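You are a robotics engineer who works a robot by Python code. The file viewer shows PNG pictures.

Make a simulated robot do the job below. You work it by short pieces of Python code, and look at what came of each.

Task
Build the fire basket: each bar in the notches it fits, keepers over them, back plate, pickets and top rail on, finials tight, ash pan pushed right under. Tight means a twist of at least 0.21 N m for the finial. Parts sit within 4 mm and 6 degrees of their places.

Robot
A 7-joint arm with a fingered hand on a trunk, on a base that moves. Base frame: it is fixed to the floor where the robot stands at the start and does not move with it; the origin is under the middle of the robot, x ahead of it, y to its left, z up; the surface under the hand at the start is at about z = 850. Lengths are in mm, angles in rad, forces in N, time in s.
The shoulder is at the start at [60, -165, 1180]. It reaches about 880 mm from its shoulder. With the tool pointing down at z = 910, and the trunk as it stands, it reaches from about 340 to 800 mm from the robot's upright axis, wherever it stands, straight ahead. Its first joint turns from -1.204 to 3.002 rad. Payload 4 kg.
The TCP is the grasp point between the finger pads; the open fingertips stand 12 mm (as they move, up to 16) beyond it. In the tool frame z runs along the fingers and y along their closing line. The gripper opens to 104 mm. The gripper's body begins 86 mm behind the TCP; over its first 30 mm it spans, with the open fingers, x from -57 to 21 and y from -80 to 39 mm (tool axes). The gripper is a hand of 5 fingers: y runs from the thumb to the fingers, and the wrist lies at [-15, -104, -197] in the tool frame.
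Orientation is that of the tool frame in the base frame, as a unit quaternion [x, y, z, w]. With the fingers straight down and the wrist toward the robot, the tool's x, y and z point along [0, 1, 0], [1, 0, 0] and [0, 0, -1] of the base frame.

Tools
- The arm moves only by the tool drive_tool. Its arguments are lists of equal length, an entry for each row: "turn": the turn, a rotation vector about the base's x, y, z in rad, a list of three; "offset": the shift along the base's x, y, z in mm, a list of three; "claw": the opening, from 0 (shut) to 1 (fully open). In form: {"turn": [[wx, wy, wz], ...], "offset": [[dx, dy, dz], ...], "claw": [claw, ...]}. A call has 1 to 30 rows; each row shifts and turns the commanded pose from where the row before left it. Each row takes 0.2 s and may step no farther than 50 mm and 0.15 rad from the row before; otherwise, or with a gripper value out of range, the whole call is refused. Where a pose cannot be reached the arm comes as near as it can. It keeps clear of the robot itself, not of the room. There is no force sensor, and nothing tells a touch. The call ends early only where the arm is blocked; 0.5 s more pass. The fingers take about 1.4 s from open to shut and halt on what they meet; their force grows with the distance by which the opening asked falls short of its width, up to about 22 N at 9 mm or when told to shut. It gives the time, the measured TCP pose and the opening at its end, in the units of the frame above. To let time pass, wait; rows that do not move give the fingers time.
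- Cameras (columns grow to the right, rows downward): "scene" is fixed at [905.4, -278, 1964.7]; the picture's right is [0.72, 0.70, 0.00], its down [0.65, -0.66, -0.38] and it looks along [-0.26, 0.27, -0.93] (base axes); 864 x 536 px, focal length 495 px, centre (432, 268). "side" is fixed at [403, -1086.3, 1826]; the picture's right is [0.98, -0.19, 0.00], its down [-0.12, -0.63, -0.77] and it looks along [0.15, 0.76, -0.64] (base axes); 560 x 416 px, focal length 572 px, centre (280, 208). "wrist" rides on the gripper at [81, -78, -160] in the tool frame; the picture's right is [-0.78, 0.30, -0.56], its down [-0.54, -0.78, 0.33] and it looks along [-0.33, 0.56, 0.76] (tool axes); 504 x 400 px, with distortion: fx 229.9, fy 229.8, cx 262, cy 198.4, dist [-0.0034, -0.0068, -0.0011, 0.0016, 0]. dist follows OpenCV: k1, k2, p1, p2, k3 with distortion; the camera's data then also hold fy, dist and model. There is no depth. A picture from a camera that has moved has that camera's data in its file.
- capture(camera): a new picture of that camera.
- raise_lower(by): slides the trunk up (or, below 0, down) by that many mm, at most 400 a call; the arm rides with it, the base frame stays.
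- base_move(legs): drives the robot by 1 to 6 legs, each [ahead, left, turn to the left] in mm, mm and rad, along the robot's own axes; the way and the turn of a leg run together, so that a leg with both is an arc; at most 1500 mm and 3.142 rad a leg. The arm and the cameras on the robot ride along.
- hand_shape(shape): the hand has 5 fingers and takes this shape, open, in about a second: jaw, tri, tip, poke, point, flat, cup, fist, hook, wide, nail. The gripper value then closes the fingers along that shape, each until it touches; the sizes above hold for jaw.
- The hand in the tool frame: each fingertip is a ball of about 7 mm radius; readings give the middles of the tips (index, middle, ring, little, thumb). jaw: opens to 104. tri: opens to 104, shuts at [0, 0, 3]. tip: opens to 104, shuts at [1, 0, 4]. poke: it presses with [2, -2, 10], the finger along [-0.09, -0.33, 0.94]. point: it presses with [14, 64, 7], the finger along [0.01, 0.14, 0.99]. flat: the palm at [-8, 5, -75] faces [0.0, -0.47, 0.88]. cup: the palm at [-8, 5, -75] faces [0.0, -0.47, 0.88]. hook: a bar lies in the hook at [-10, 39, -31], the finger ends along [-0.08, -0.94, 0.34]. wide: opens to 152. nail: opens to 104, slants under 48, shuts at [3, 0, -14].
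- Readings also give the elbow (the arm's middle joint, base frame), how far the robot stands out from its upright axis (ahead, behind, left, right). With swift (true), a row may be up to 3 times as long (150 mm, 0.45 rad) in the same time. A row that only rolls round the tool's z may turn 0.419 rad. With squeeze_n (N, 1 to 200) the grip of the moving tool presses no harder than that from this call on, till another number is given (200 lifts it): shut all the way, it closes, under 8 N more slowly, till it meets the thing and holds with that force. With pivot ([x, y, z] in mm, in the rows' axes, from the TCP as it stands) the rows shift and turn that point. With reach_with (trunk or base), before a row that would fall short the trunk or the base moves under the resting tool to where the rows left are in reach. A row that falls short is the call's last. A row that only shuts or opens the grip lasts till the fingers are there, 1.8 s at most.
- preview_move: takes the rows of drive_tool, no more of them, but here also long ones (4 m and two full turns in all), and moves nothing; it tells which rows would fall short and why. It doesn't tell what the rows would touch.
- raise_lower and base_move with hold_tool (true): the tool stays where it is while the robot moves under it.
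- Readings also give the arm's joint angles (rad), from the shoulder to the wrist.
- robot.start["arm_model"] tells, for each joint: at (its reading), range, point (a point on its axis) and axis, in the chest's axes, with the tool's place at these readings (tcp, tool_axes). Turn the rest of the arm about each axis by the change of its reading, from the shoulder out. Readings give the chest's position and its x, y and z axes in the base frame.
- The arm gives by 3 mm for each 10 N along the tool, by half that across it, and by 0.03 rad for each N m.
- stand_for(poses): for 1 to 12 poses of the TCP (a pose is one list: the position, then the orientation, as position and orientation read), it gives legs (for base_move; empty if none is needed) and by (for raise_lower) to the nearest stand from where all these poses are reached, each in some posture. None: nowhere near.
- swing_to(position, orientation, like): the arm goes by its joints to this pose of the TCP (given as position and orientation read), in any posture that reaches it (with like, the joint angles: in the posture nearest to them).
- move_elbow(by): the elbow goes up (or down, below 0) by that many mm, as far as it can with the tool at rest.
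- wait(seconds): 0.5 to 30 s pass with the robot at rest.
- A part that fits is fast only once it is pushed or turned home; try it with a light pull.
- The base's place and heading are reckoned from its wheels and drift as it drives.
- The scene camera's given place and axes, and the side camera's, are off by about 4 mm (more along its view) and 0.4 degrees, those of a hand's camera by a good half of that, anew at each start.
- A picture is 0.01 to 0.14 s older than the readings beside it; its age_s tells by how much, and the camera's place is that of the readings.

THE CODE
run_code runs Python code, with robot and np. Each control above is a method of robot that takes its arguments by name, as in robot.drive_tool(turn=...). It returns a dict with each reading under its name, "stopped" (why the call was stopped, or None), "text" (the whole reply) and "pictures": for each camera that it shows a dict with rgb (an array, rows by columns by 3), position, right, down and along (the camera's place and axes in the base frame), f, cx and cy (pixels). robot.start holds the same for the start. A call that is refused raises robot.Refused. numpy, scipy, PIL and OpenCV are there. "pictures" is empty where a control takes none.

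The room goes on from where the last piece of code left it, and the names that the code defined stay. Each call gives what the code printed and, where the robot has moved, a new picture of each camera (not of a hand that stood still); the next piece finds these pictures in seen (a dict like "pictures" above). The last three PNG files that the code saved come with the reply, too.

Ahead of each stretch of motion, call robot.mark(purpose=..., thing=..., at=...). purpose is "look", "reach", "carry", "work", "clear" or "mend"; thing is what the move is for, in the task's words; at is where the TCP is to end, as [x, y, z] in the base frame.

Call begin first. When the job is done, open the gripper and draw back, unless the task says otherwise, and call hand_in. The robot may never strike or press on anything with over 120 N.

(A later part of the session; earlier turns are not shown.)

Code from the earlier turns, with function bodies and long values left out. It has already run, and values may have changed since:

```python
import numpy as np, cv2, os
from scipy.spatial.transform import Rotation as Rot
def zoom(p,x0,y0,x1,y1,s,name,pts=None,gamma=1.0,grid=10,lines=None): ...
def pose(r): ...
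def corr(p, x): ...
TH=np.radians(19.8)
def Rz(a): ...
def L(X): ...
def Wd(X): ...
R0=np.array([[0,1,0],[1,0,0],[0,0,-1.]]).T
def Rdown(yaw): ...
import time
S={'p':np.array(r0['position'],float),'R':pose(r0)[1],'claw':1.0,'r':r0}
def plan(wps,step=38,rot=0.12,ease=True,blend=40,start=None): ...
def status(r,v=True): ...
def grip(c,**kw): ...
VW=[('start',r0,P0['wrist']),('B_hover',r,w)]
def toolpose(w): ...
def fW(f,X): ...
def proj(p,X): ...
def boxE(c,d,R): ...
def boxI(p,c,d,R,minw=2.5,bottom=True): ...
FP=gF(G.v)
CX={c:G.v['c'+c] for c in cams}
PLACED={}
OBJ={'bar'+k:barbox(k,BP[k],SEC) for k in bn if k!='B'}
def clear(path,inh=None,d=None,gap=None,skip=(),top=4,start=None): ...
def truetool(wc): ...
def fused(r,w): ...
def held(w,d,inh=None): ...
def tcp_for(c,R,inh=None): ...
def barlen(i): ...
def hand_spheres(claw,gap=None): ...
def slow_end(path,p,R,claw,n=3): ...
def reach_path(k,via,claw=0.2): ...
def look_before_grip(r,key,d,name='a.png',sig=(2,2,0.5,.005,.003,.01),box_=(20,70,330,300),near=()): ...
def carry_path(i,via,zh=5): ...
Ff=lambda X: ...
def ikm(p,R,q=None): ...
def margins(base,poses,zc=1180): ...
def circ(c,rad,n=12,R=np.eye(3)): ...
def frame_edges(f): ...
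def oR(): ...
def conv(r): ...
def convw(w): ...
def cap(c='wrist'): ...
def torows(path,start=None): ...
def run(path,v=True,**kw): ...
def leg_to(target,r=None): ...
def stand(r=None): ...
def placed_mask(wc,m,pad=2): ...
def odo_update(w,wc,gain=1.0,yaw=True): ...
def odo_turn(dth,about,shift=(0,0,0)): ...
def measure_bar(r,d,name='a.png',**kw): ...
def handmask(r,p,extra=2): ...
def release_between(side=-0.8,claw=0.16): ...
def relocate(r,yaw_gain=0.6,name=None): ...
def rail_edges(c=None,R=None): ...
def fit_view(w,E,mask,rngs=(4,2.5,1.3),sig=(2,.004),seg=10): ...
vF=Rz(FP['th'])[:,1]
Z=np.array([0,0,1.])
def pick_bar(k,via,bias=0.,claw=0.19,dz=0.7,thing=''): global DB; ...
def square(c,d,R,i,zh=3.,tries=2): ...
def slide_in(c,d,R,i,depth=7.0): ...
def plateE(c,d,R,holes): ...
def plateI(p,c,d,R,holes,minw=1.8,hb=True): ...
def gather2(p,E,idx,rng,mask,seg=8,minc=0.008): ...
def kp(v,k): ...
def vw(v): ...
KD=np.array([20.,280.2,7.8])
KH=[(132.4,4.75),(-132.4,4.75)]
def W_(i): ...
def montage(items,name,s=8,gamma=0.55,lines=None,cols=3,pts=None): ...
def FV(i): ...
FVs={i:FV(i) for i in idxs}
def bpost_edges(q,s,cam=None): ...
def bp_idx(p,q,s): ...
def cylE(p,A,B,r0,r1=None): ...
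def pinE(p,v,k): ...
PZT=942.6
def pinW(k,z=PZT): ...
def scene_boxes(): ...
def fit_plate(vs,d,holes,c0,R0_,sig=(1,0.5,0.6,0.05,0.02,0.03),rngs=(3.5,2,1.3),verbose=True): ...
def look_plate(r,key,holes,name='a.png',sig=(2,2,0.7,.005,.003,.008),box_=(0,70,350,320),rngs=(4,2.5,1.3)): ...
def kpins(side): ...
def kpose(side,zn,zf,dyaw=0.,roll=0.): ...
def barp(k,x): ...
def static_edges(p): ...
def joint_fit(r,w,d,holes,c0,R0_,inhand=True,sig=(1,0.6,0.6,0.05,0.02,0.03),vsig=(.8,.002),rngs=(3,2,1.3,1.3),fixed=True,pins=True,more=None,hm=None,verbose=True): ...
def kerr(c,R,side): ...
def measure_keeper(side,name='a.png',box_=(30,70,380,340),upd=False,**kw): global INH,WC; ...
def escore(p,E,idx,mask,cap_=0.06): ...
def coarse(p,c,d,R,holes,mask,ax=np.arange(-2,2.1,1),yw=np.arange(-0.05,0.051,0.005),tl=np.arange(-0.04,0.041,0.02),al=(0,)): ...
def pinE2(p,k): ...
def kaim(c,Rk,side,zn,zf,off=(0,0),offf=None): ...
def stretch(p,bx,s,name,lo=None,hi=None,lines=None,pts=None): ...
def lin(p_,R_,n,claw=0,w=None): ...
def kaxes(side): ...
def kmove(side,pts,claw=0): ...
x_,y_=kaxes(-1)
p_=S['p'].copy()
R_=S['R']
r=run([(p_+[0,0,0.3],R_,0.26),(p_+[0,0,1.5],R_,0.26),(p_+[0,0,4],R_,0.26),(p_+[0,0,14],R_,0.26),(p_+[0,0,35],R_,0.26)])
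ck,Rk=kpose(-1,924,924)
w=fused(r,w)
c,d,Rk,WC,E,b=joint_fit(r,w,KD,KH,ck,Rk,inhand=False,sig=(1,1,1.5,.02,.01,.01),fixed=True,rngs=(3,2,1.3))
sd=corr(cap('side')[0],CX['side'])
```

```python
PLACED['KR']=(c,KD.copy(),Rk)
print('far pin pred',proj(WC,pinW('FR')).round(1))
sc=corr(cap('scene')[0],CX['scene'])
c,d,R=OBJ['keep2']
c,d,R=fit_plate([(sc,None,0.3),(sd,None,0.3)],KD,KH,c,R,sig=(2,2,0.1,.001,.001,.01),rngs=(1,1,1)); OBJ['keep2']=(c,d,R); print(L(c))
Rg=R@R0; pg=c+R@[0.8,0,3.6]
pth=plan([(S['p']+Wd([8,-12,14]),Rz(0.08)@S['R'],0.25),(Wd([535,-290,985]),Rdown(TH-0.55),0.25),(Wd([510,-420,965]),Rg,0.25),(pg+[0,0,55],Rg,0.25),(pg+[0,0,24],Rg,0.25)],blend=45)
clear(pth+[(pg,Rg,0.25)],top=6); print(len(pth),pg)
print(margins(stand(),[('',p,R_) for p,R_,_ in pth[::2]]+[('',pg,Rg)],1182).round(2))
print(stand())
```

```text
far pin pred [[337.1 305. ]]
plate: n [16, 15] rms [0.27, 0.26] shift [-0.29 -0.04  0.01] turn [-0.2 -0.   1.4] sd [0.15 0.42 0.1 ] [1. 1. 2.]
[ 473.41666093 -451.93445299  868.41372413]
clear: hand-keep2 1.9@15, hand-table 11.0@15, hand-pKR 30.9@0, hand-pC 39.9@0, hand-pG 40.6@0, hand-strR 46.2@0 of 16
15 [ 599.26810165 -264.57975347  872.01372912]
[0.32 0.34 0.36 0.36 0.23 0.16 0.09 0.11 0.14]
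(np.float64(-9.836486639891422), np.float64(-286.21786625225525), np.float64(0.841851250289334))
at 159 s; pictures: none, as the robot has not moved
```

```python
pv=robot.preview_move(**torows(pth+[(pg,Rg,0.25)])); print(pv['text'][:400])
if 'short' not in pv['text'][:200] or 'No row' in pv['text'][:200] or 'no row' in pv['text'][:200]:
    robot.mark(purpose='reach',thing='second keeper',at=pg.tolist())
    r=run(pth)
    c,d,R,pt,Rt=look_plate(r,'keep2',KH)
    dl=c+R@[0.8,0,3.6]-pt; print('to go',np.round(L(dl),2))
```

```text
every row is in reach
fingertips at the last pose, as now bent (base frame): [[615.0, -246.0, 867.0], [622.0, -263.0, 867.0], [601.0, -287.0, 926.0], [604.0, -298.0, 933.0], [579.0, -267.0, 867.0]]
t=162.8 pos [ 599.  -264.3  897.8] err [-0.3  0.3  1.8] rot err [ 1.3  1.7 -2.6] gap 25.2 q [ 1.91  1.92 -2.22  2.43 -2.5   1.17 -1.91] 
plate: n [94] rms [0.19] shift [-0.63  0.12  0.69] turn [-3.1 -2.9 -0.5] sd [0.1  0.15 0.22] [2.3 4.3 1. ]
in tool [-0.4  -1.07 28.16] [-4.6 -3.2  1.4] [[9.1, 20.6, 3.6], [-8.9, 20.8, 4.0], [-25.2, -6.1, -54.3], [-35.8, -8.1, -61.8], [0.2, -21.1, 3.8]]
to go [ -0.29  -0.35 -24.56]
at 163 s; pictures: scene, wrist, side, a.png
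```

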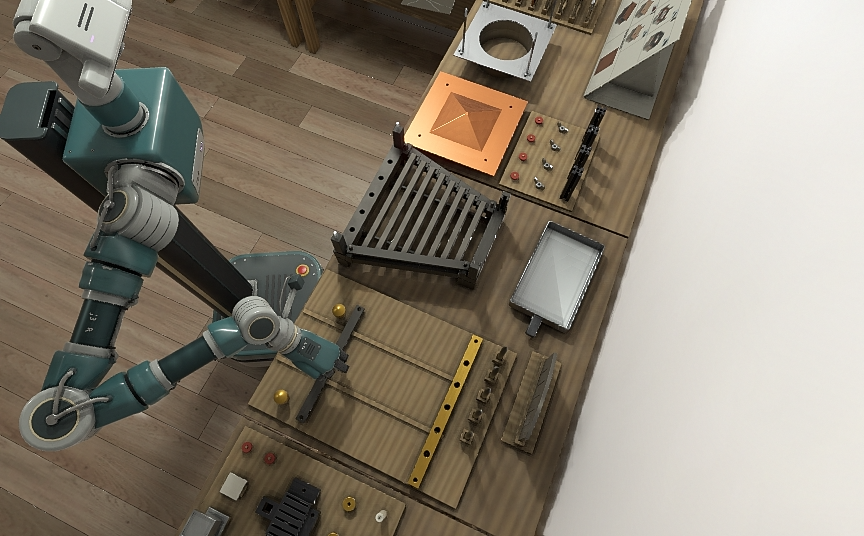

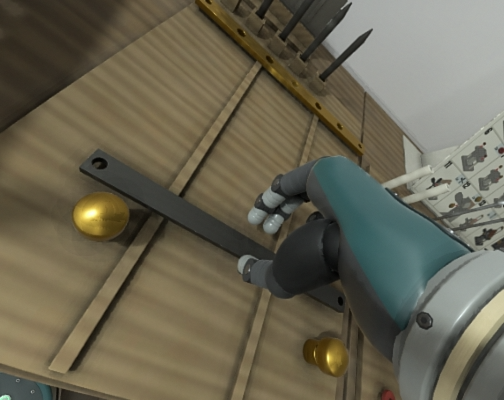

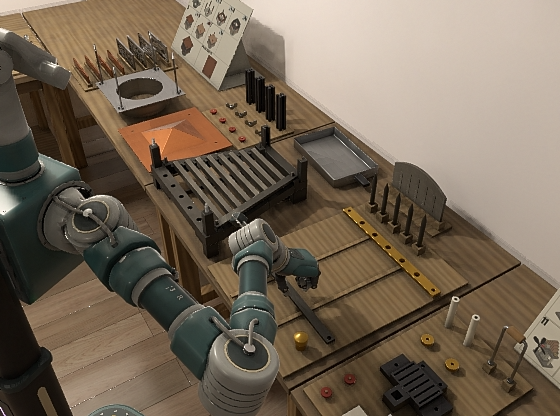

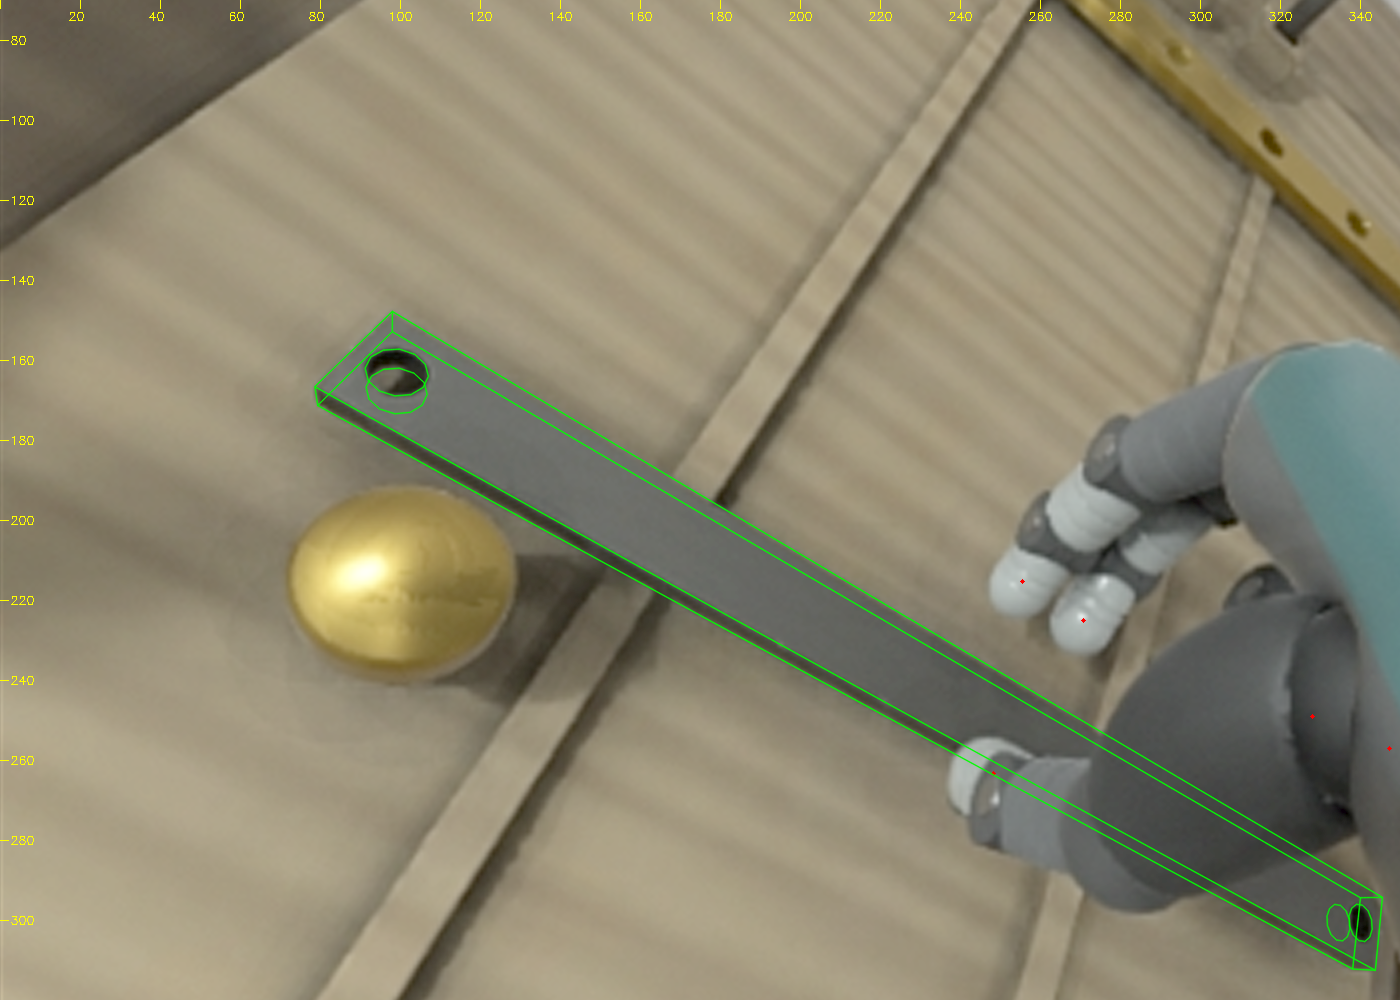

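```python
dl=c+R@[1.0,0,3.2]-pt; p_=S['p']+dl; cl=S['claw']; print(L(r['elbow']))
r=run([(S['p']+[dl[0],dl[1],-7],Rg,cl),(p_+[0,0,8],Rg,cl),(p_+[0,0,2],Rg,cl),(p_,Rg,cl)])
c,d,R,pt,Rt=look_plate(r,'keep2',KH,sig=(2,2,0.7,.005,.003,.01))
e=Rt.T@(c-pt)
if abs(e[0])<2 and abs(e[1])<3.5 and abs(e[2]-4.2)<1.6:
    r=grip(0.0); c,d,R,pt,Rt=look_plate(r,'keep2',KH,'b.png',sig=(1.5,2,0.7,.01,.003,.02))
    INH=(Rt.T@(c-pt),Rt.T@R)
```

```text
[ 196.51199427 -730.36993979 1141.        ]
t=164.8 pos [ 600.4 -264.2  870.7] err [ 1.1  0.7 -0.4] rot err [ 1.3  1.7 -2.6] gap 25.6 q [ 1.76  1.86 -2.21  2.39 -2.61  1.08 -1.79] 
plate: n [79] rms [0.18] shift [ 0.82 -0.26 -1.22] turn [-0.8 -3.5 -1.8] sd [0.21 0.18 0.46] [2.7 4.2 1.3]
in tool [ 0.28 -1.52  2.88] [-6.  -6.9  0.7] [[9.1, 20.6, 3.6], [-8.9, 20.8, 4.0], [-25.2, -6.1, -54.3], [-35.8, -8.1, -61.8], [0.0, -20.7, 3.0]]
t=166.1 pos [ 600.4 -264.6  870.6] err [ 1.1  0.3 -0.5] rot err [ 1.8 -1.1 -2.6] gap 15.9 q [ 1.76  1.86 -2.21  2.39 -2.61  1.08 -1.78] 
plate: n [79] rms [0.16] shift [ 0.42  0.22 -0.49] turn [ 0.4 -1.7  2.2] sd [0.21 0.18 0.46] [2.8 6.  1.3]
in tool [ 0.92 -0.83  3.13] [-5.2 -6.6  3.2] [[9.3, 13.4, 3.0], [-9.5, 14.4, 4.0], [-24.7, -7.4, -59.9], [-36.0, -6.7, -65.9], [0.0, -14.9, 2.0]]
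at 166 s; pictures: scene, wrist, side, a.png, b.png
```

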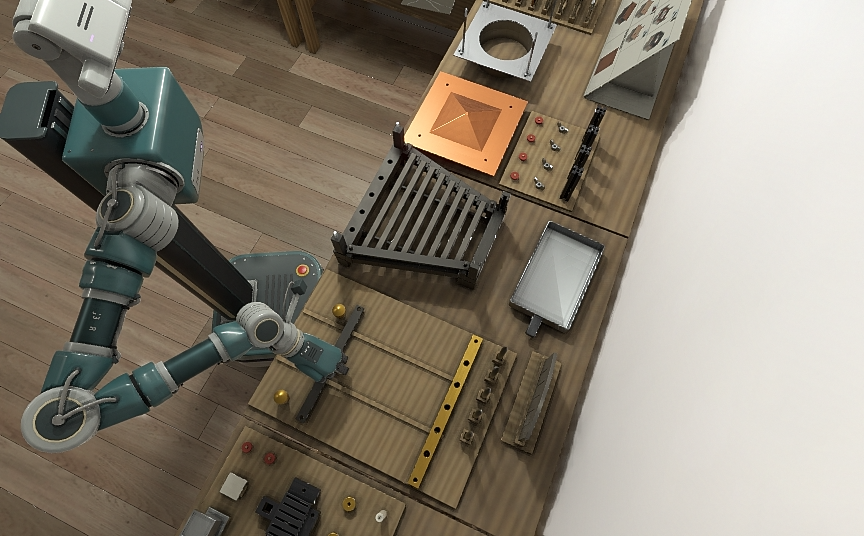

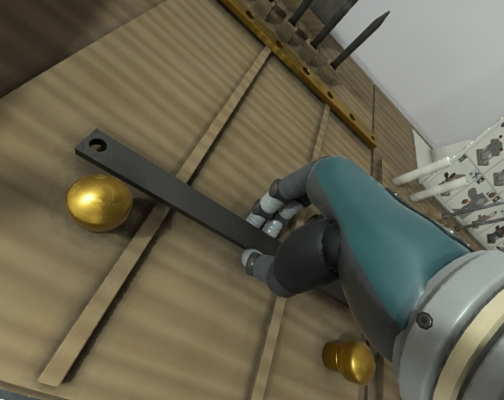

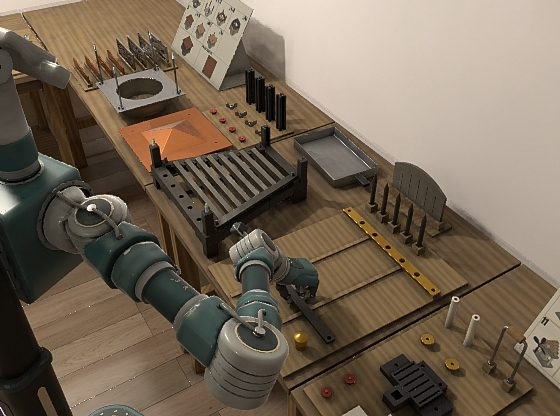

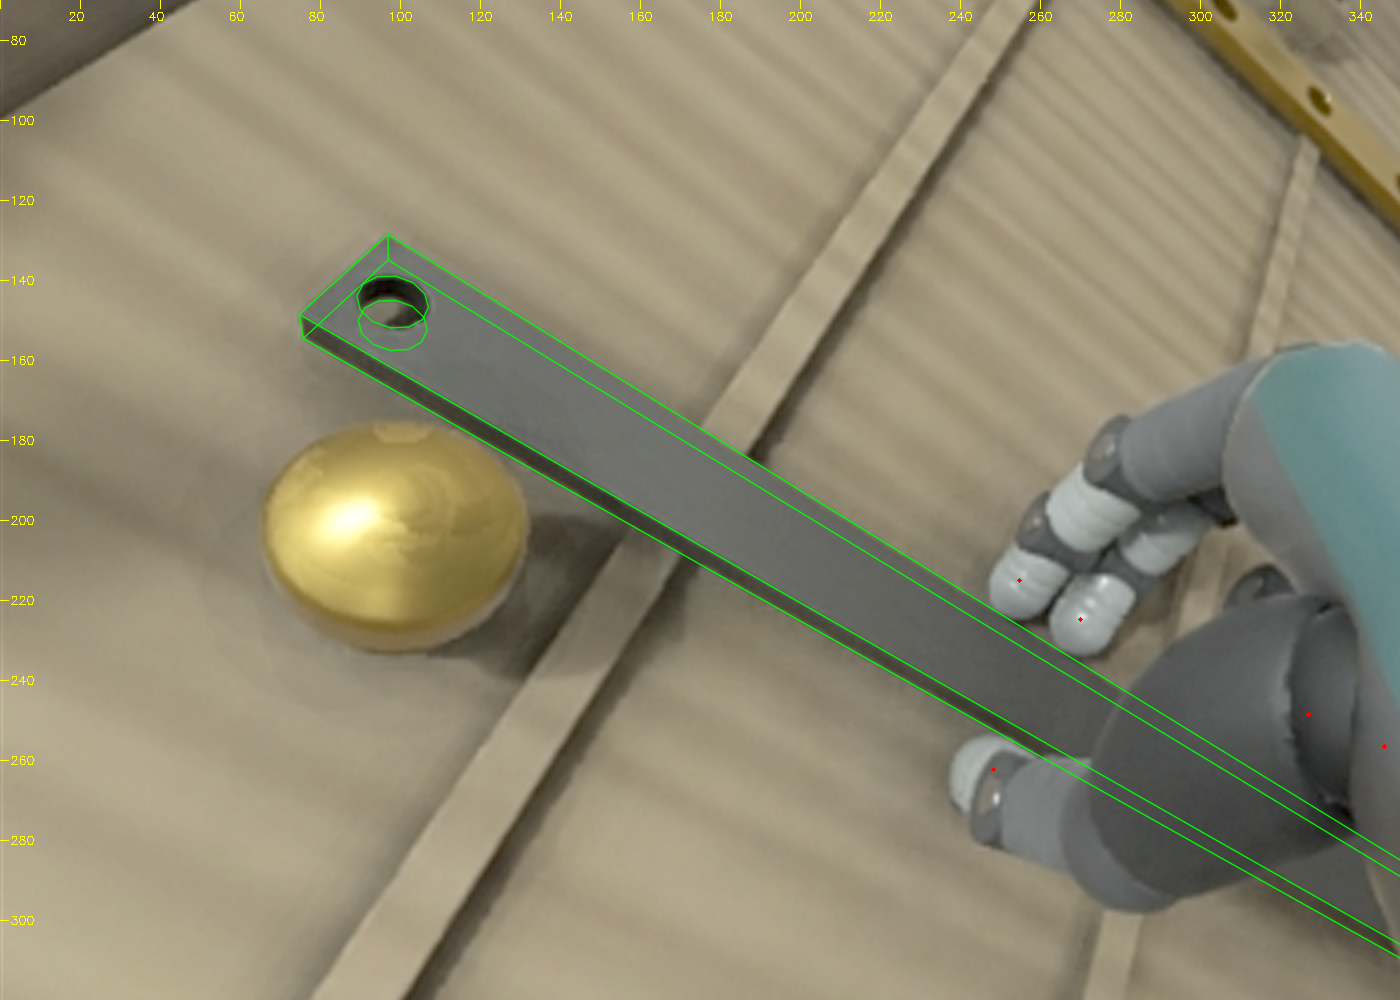

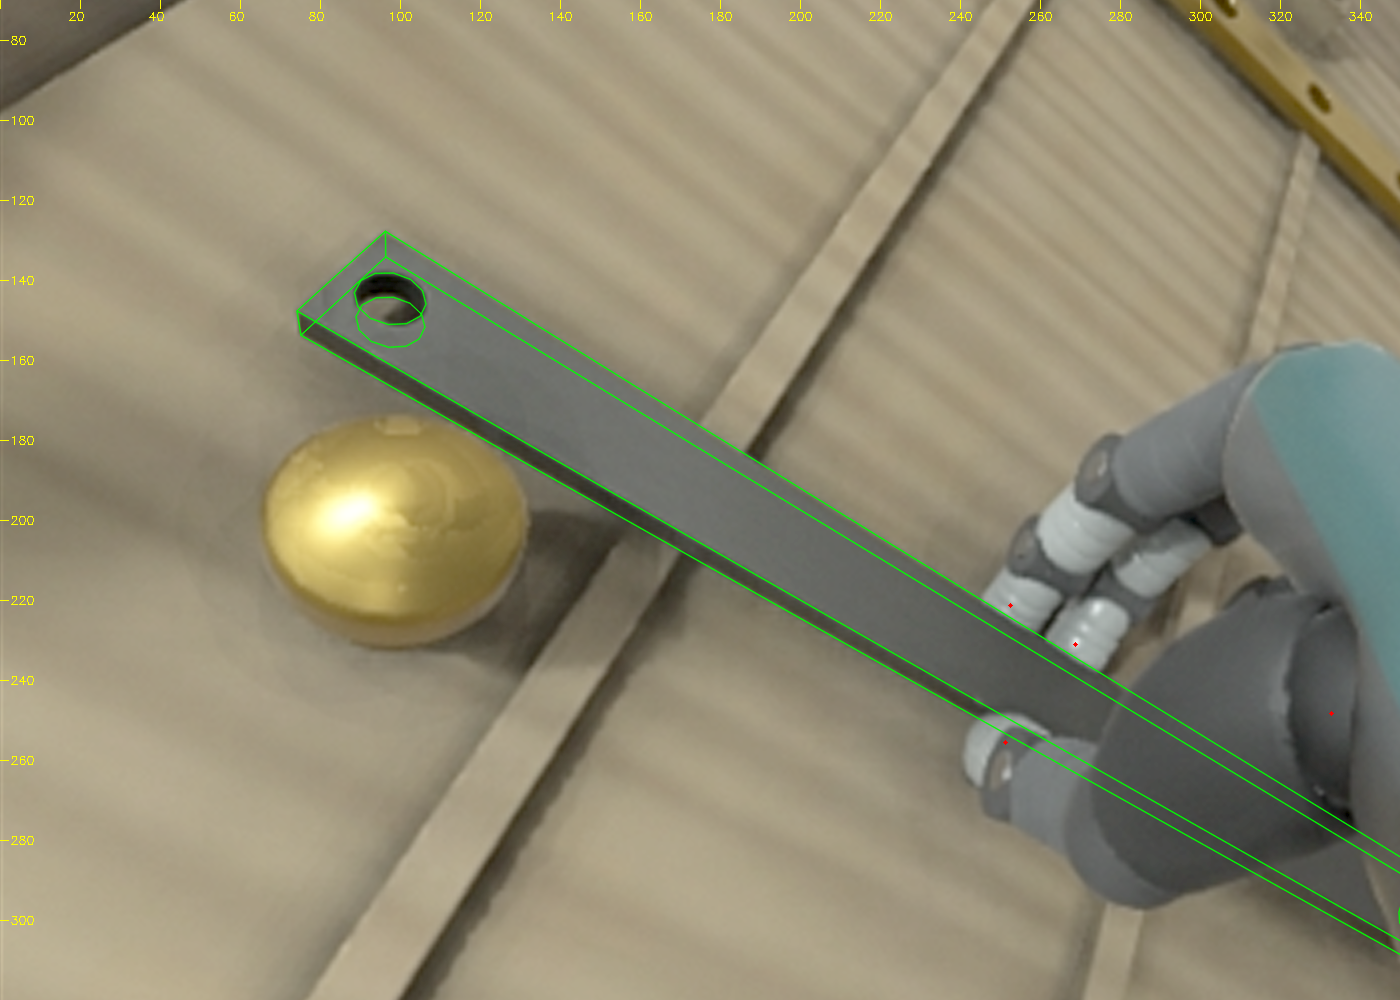

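```python
K2=OBJ.pop('keep2')
print({k:v for k,v in S['r'].items() if 'stand' in k or 'out' in k})
ck,Rk=kpose(1,PZT+4,PZT+9); pe,Re=tcp_for(ck,Rk); FT=FP['th']
poses=[('kL',pe,Re),('kL2',pe-[0,0,22],Re),('plate',Wd([912,-343,975]),Rdown(TH+.025)),('plateUp',Wd([900,-330,1110]),Rdown(TH+.025)),('plateIn',fW(FP,[304,0,1105]),Rdown(FT)),('plateDn',fW(FP,[304,0,1030]),Rdown(FT)),
 ('pk1',Wd([810.5,-287.7,950]),Rdown(TH)),('pk5',Wd([810.5,-472,950]),Rdown(TH)),('h1',fW(FP,[0,104,1000]),Rdown(FT)),('h3',fW(FP,[0,0,1000]),Rdown(FT)),('h4',fW(FP,[0,-52,1000]),Rdown(FT-.3)),('h5',fW(FP,[0,-104,1000]),Rdown(FT-.6)),
 ('rail',Wd([748,-434,872]),Rdown(TH)),('railUp',fW(FP,[0,0,1035]),Rdown(FT)),('railDn',fW(FP,[0,0,992]),Rdown(FT))]
print([p[0] for p in poses])
for base in [(41,-298,TH+0.6),(20,-335,TH+0.85),(45,-320,TH+0.6),(55,-305,TH+0.5),(35,-340,TH+0.7)]:
    sh=np.array(base[:2])+(Rz(base[2]-TH)@[57,-162,0])[:2]
    print(np.round(base,2),sh.round(),margins(base,poses,1182).round(2).tolist())
```

```text
{"joints allow a turn about the tool's z of": [5.411, -0.698], 'stands out': [393.0, 240.0, 240.0, 573.0]}
['kL', 'kL2', 'plate', 'plateUp', 'plateIn', 'plateDn', 'pk1', 'pk5', 'h1', 'h3', 'h4', 'h5', 'rail', 'railUp', 'railDn']
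[  41.   -298.      0.95] [ 180. -400.] [0.33, 0.37, 0.18, 0.16, 0.61, 0.65, 0.79, 0.58, 0.44, 0.32, 0.25, 0.19, 0.66, 0.33, 0.32]
[  20.  -335.     1.2] [ 179. -399.] [0.33, 0.37, 0.18, 0.16, 0.56, 0.61, 0.78, 0.67, 0.48, 0.32, 0.25, 0.19, 0.74, 0.33, 0.32]
[  45.   -320.      0.95] [ 184. -422.] [0.33, 0.36, 0.2, 0.18, 0.61, 0.65, 0.78, 0.65, 0.4, 0.39, 0.32, 0.26, 0.64, 0.4, 0.39]
[  55.   -305.      0.85] [ 183. -420.] [0.33, 0.36, 0.19, 0.18, 0.63, 0.66, 0.79, 0.65, 0.33, 0.39, 0.32, 0.26, 0.64, 0.4, 0.39]
[  35.   -340.      1.05] [ 183. -427.] [0.32, 0.35, 0.19, 0.17, 0.59, 0.64, 0.78, 0.65, 0.46, 0.41, 0.34, 0.28, 0.63, 0.42, 0.41]
at 166 s; pictures: none, as the robot has not moved
```

```python
TB=(45,-321,TH+0.62)
pm_=Wd([565,-340,1012]); Rm_=Rdown(TH+0.12)
pth=[(S['p']+Wd([0.5,0,6]),S['R'],0)]; st=dict(p=pth[0][0],R=S['R'],claw=0)
pth+=plan([(S['p']+Wd([16,0,45]),None,0),(Wd([545,-420,975]),None,0),(pm_,Rm_,0)],step=32,rot=0.1,blend=40,start=st)
clear(pth,INH,KD,gap=15,top=5)
print(margins(stand(),[('',p,R_) for p,R_,_ in pth],1182).round(2))
a0,b0,h0=stand(); dh=TB[2]-h0; pn=Wd([TB[0],TB[1],0])+Rz(dh)@(pm_-Wd([a0,b0,0])); print('after',L(pn),dh,leg_to(TB))
clear([(pn,Rz(dh)@Rm_,0)],INH,KD,gap=15,start=dict(p=pm_,R=Rm_,claw=0))
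```

```text
clear: held-fin1 10.9@0, hand-table 12.1@0, held-table 15.2@0, held-fin2 29.9@0, hand-fin2 63.7@0 of 10
[0.13 0.13 0.14 0.18 0.22 0.26 0.3  0.32 0.35 0.36]
after [ 621.98205896 -303.40917904 1012.        ] 0.12372394160554323 [28.049870730625386, -58.50419103935744, 0.12372394160554323]
clear: held-pKR 71.5@0, held-bpostR 79.2@0, held-pE 80.6@0, held-pH 81.1@0 of 1
at 166 s; pictures: none, as the robot has not moved
```

```python
robot.mark(purpose='carry',thing='second keeper onto its pins',at=pe.tolist())
r=run(pth)
leg=leg_to(TB); r=conv(robot.base_move(legs=[leg])); S['p'],S['R']=pose(r); status(r); print(stand(r))
w,_=cap(); w=fused(r,w); wc0=corr(w,CX['wrist']); ck,d,Rk=held(w,KD)
zoom(wc0,0,0,400,330,3.4,'a.png',gamma=0.6,grid=20,lines=list(static_edges(wc0))+list(plateE(ck,KD,Rk,KH))+list(rail_edges()))
```

```text
t=168.6 pos [ 647.  -127.7 1008.8] err [ 0.2  0.8 -3.2] rot err [-1.1 -1.7 -3.2] gap 15.0 q [ 1.88  1.41 -1.82  2.18 -2.1   1.34 -1.94] 
t=170.3 pos [ 686.9  -72.9 1009. ] err [0. 0. 0.] rot err [0. 0. 0.] gap 15.0 q [ 1.88  1.42 -1.82  2.18 -2.1   1.34 -1.93] 
(np.float64(40.72990704292939), np.float64(-322.24521461310445), np.float64(0.969851250289334))
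at 170 s; pictures: scene, wrist, side, a.png
```

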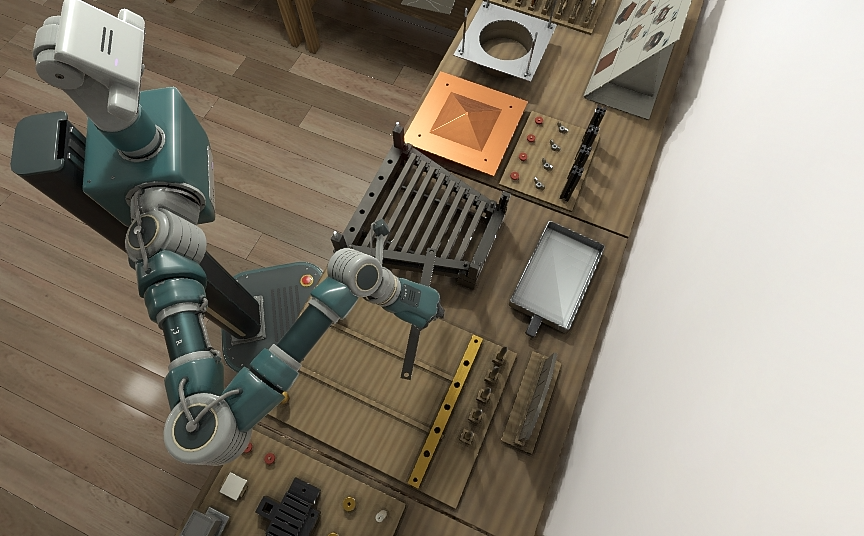

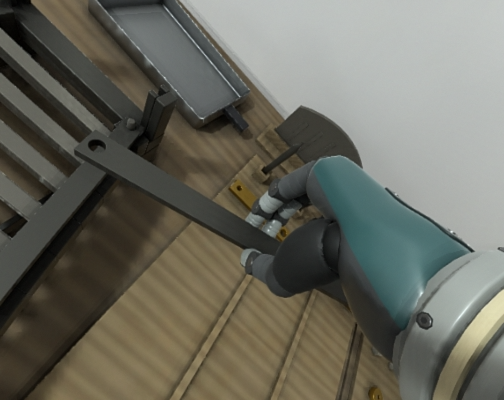

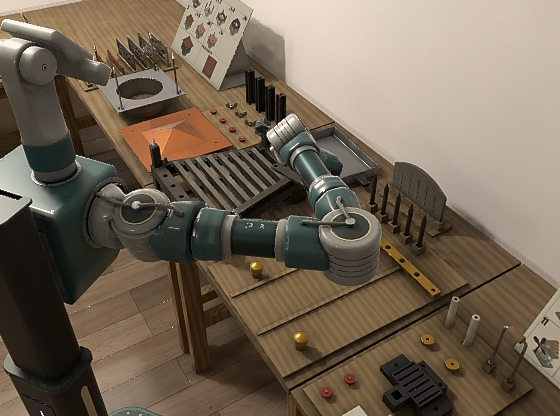

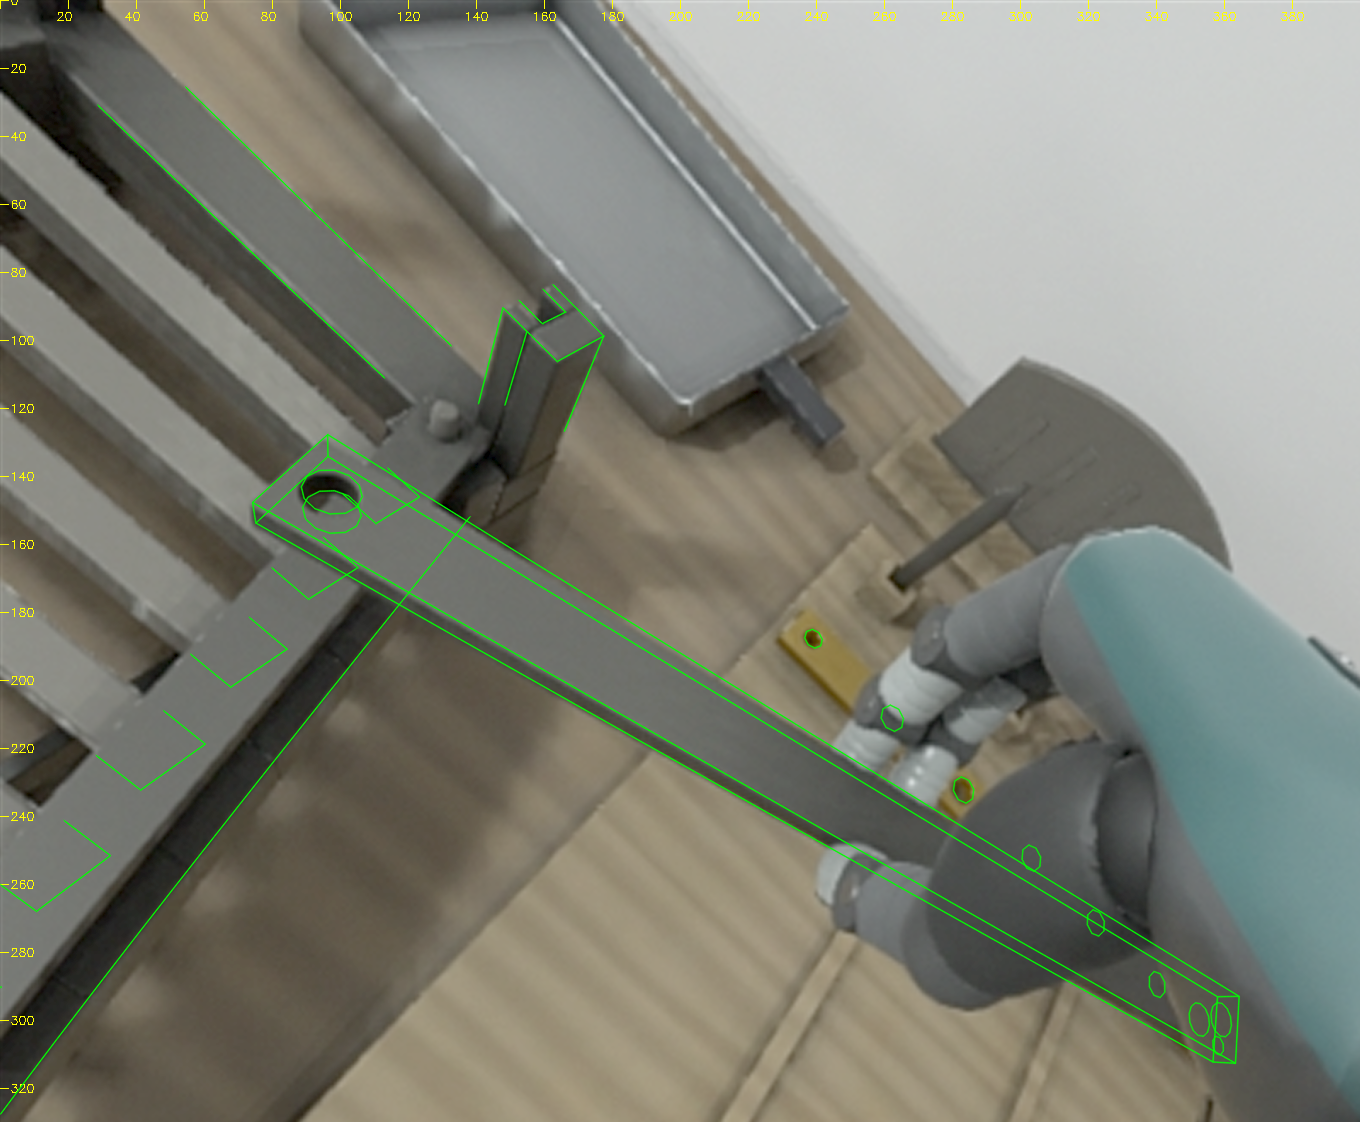

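```python
VW.append(('reloc',r,w))
c,d,Rk,WC,E,b=joint_fit(r,w,KD,KH,*INH,vsig=(3,.005),rngs=(3,2,1.3),fixed=True,more=lambda p:np.r_[rail_edges(),boxE(*PLACED['KR'])[boxI(p,*PLACED['KR'],bottom=False)]])
p0,R0_=toolpose(w); p1,R1=truetool(WC); dth=Rot.from_matrix(R1@R0_.T).as_rotvec()[2]; print('true-read',np.round(p1-p0,2),round(dth,4))
INH=(R1.T@(c-p1),R1.T@Rk); print(np.round(INH[0],2),np.round(Rot.from_matrix(R0@INH[1]).as_rotvec()*1000,1))
S['p'],S['R']=p0.copy(),R0_.copy(); odo_turn(dth*0.5,p0,(p1-p0)*0.8)
ck,Rk=kpose(1,PZT+4.5,PZT+9.5); pe,Re=tcp_for(ck,Rk); yk=Rot.from_matrix(Re@R0.T).as_rotvec()[2]; print(np.degrees(yk-FT),L(pe))
wps=[(fW(FP,[175,-80,1012]),Rdown(FT+0.45),0),(fW(FP,[155,60,985]),Rdown(FT+0.85),0),(pe-8*vF+[0,0,10],Rz(-0.17)@Re,0),(pe+[0,0,3],Rz(-0.04)@Re,0)]
pth=plan(wps,step=34,rot=0.10,blend=45); a=pth[-1]
pth+=[(a[0]+(pe-a[0])*t,Rz(-0.04*(1-t))@Re,0) for t in (0.55,0.88,1)]
clear(pth,INH,KD,gap=15,top=7); print(len(pth))
print(margins(stand(),[('',p,R_) for p,R_,_ in pth[::2]]+[('',pe,Re)],1182).round(2))
print(robot.preview_move(**torows(pth))['text'][:200])
```

```text
n [58, 8, 20, 76, 4, 0] rms [0.8, 0.5, 0.3, 0.6, 0.2] view [ 0.26 -0.28 -1.32] [-0.3  1.3 -0.9] 
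 shift [ 0.22  0.36 -0.86] turn [-1.4  7.7  5.1] sd [0.18 0.23 0.43] [5.2 7.7 2.3] [0.72 0.68 0.46]
true-read [-0.42 -0.11  1.38] 0.0001
[ 1.28 -0.61  3.99] [-6.6  1.2  8.3]
74.65479170555226 [528.64280962  63.22116751 957.50599108]
clear: held-bpostL 3.4@17, held-postL 3.5@16, held-pinFL 4.5@17, held-pinBL 9.5@17, held-pF 23.7@17, held-pD 24.2@17, hand-pC 24.6@17 of 18
18
[0.37 0.36 0.39 0.49 0.64 0.79 0.59 0.42 0.34 0.33]
every row is in reach
fingertips at the last pose, as now bent (base frame): [[465.0, 254.0, 955.0], [483.0, 256.0, 956.0], [500.0, 239.0, 1025.0], [512.0, 239.0, 1030.0], [476.0, 226.0, 957.0]]
at 170 s; pictures: scene, wrist, side
```

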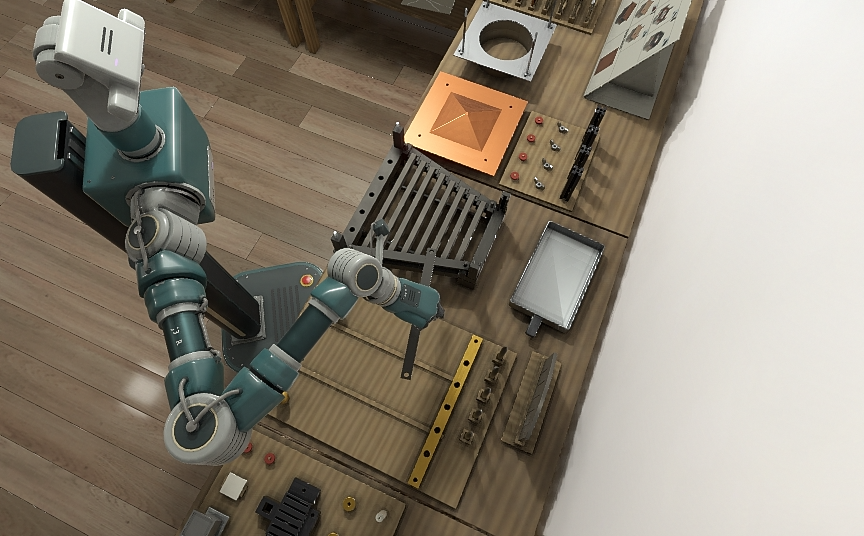

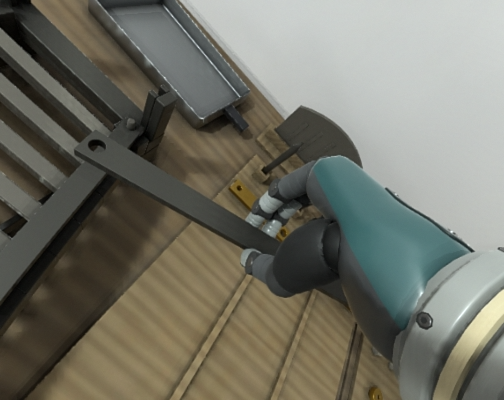

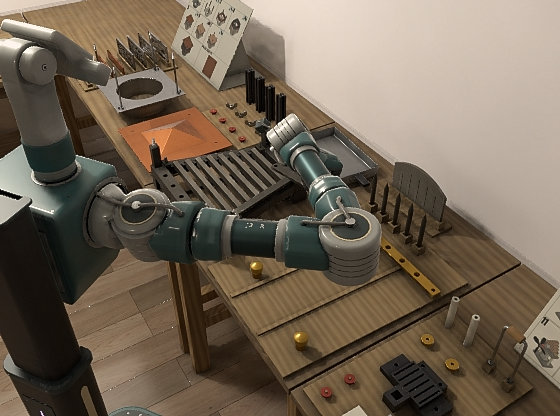

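```python
robot.mark(purpose='carry',thing='second keeper onto its pins',at=pe.tolist())
pth[-1]=(pth[-1][0],Rz(-0.004)@pth[-1][1],0); pth[-2]=(pth[-2][0],Rz(-0.004)@pth[-2][1],0)
r=run(pth)
time.sleep(0.6); w,_=cap(); w=fused(r,w); wc0=corr(w,CX['wrist']); pm,Rm=truetool(wc0)
c1,R1=coarse(wc0,pm+Rm@INH[0],KD,Rm@INH[1],KH,handmask(r,w),ax=np.arange(-1,1.1,1.),tl=np.arange(-0.03,0.031,0.015))
INH=(Rm.T@(c1-pm),Rm.T@R1)
c,Rk,e=measure_keeper(1,upd=True,rngs=(3,2,1.3,1.0),fixed=False); print(np.round(INH[0],2),np.round(Rot.from_matrix(R0@INH[1]).as_rotvec()*1000,1))
```

```text
t=174.0 pos [475.9 239.1 958.7] err [-0.   0.6  1.2] rot err [-0.   4.2 -3. ] gap 14.1 q [ 1.65  0.5  -1.76  1.56 -1.8   0.83 -2.65] 
[[11.213, 0.0, 0.0, 0.0, -0.0], [11.212, 0.0, 0.0, 0.0, -0.005], [11.147, 0.0, 0.0, -0.015, -0.005]]
n [34, 2, 130, 73] rms [0.7, 1.7, 0.9, 0.8] view [-0.69 -0.64 -0.48] [-1.2  2.6  0.1] 
 shift [-0.12  0.19 -0.17] turn [-10.5   1.9  -7.1] sd [0.22 0.26 0.49] [6.7 8.1 3. ] [0.39 0.31 0.23]
hole-pin (across,along,up): near [3.31 0.85 4.47] far [-0.88  1.16 11.85] roll 1 chest [154.0, -281.5, 1182.5]
[ 1.46 -0.73  4.16] [-17.    3.    1.2]
at 174 s; pictures: scene, wrist, side, a.png, b.png
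```

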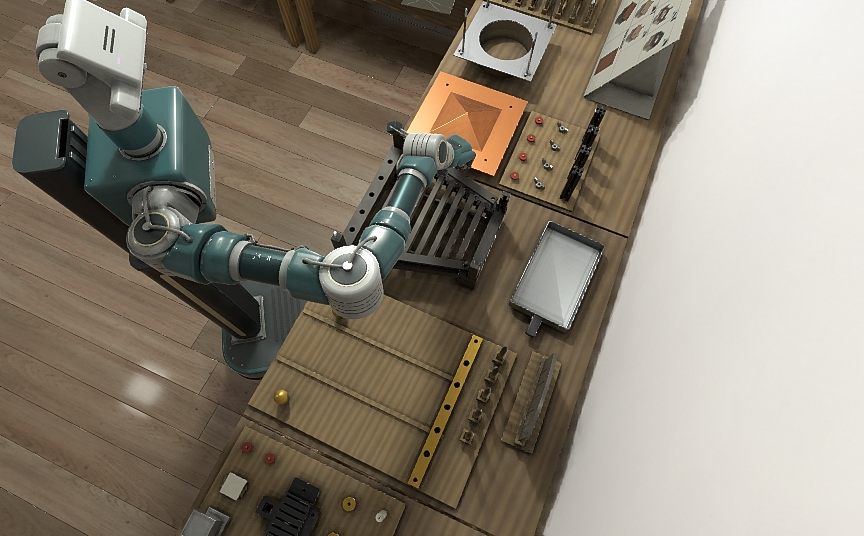

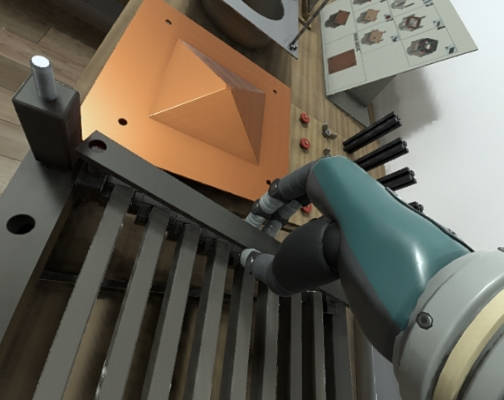

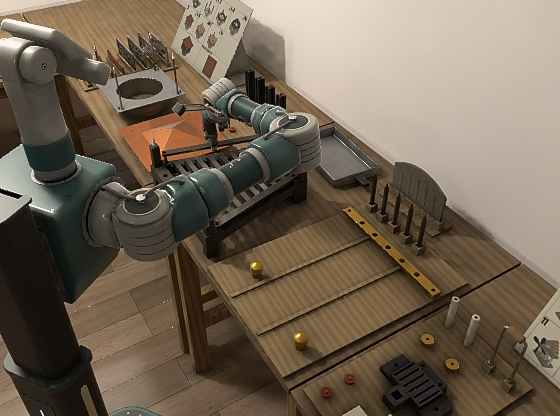

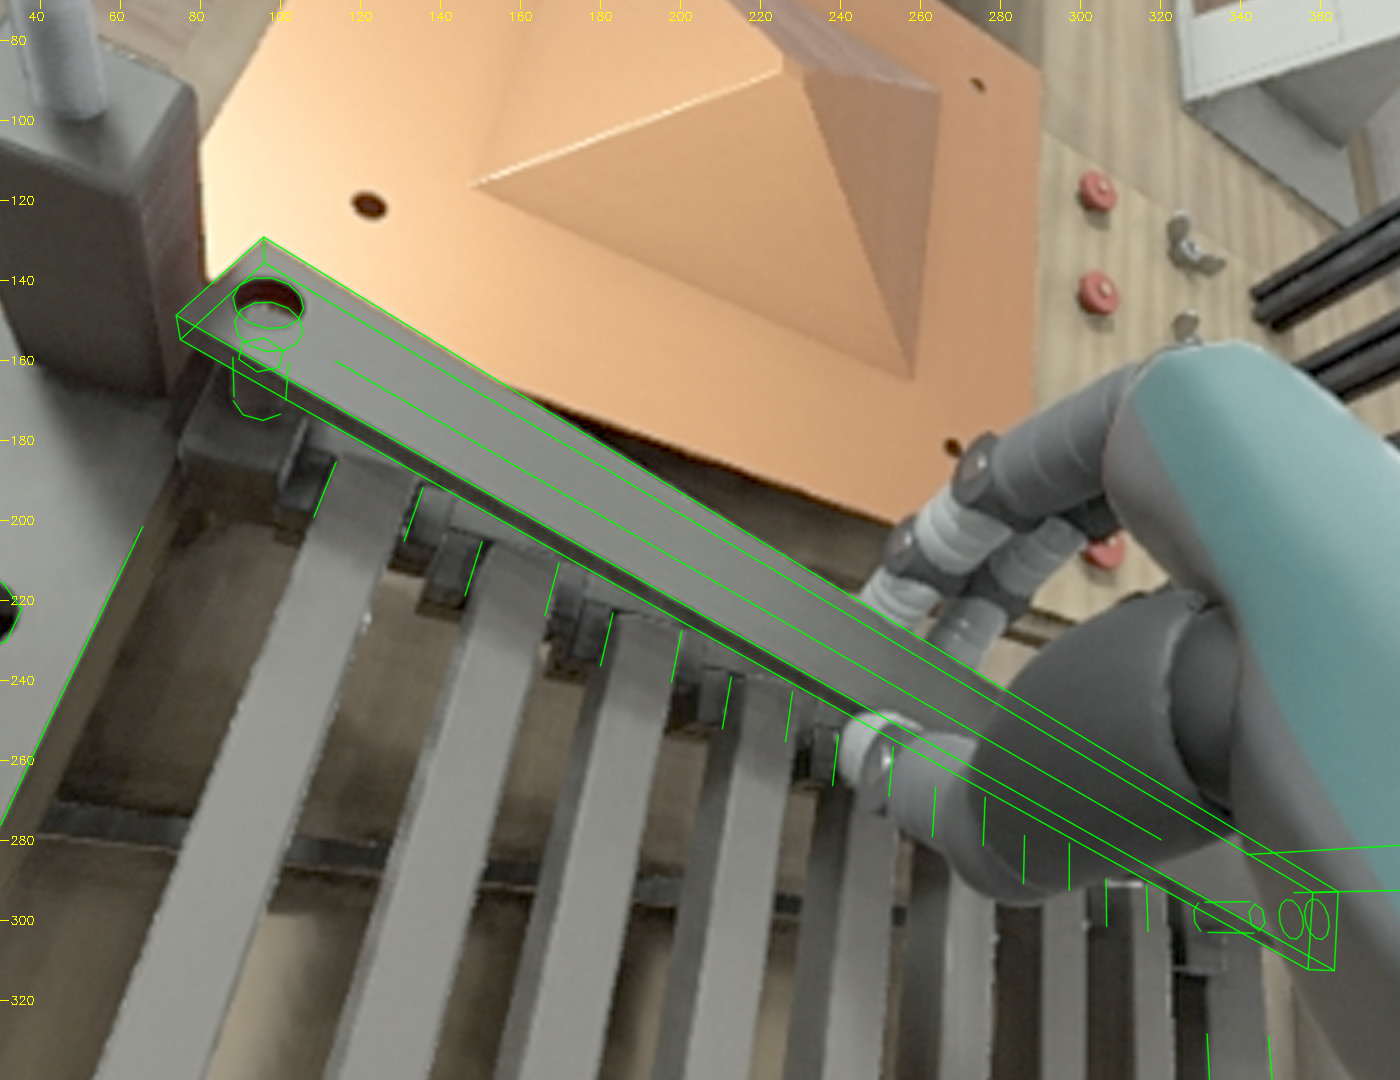

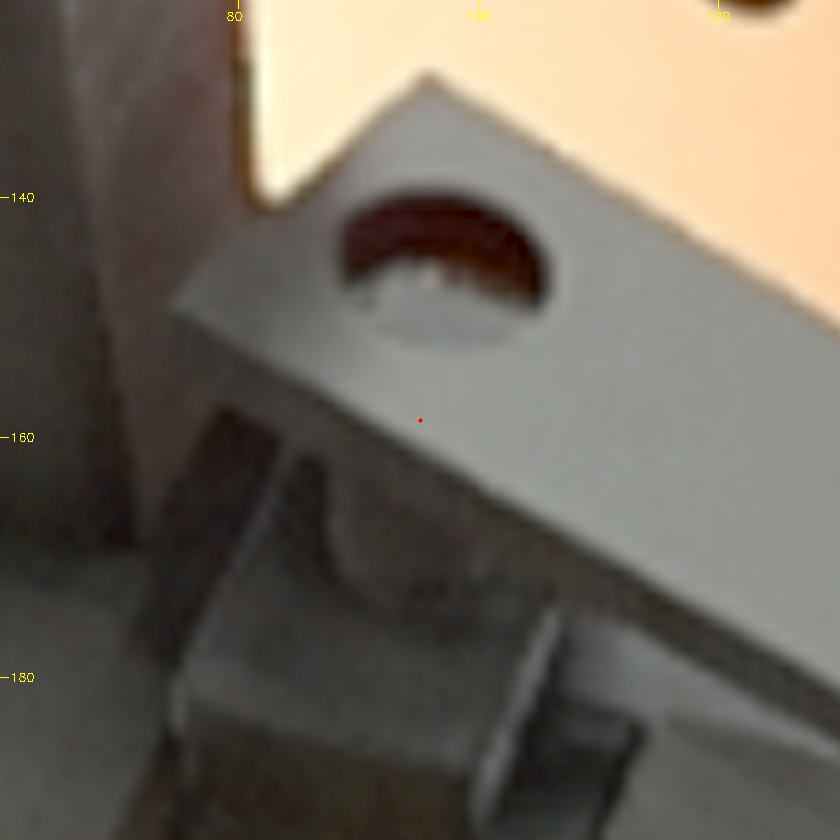

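```python
def fpost_edges(q,s,p):
    hu,v0,v1,zt,sv,sr,sz=q; c=fW(FP,[0,s*(v0+v1)/2,(zt+922)/2]); d=np.array([2*hu,v1-v0,zt-922]); Rf=Rz(FT)
    E=boxE(c,d,Rf); idx=boxI(p,c,d,Rf,minw=2.5,bottom=False)
    return E,idx
def studE(q,s,p):
    hu,v0,v1,zt,sv,sr,sz=q
    return np.r_[cylE(p,fW(FP,[0,s*sv,zt+2]),fW(FP,[0,s*sv,sz-2]),sr),circ(fW(FP,[0,s*sv,sz]),sr-0.5,8)]
FQ=np.array([11,147,169,986,157.7,4,1005.4])
LN=[e for s in (1,-1) for e in np.r_[fpost_edges(FQ,s,WC)[0],studE(FQ,s,WC)] if (e[0]-WC['position'])@WC['along']>30]
stretch(WC,(0,40,130,250),6,'a.png',lines=LN,hi=170)
p=FVs[0][0]; LN=[e for s in (-1,) for e in np.r_[fpost_edges(FQ,s,p)[0],studE(FQ,s,p)]]
zoom(p,100,270,180,350,10,'b.png',gamma=0.6,lines=LN)
```

```text
code16:49: RuntimeWarning: invalid value encountered in divide
  m=(V[i]+V[j])/2; ua,ub,um=proj(p,[V[i],V[j],m]); dd=(ub-ua)/np.linalg.norm(ub-ua); nr=np.array([-dd[1],dd[0]]); ok=True
at 174 s; pictures: a.png, b.png
```

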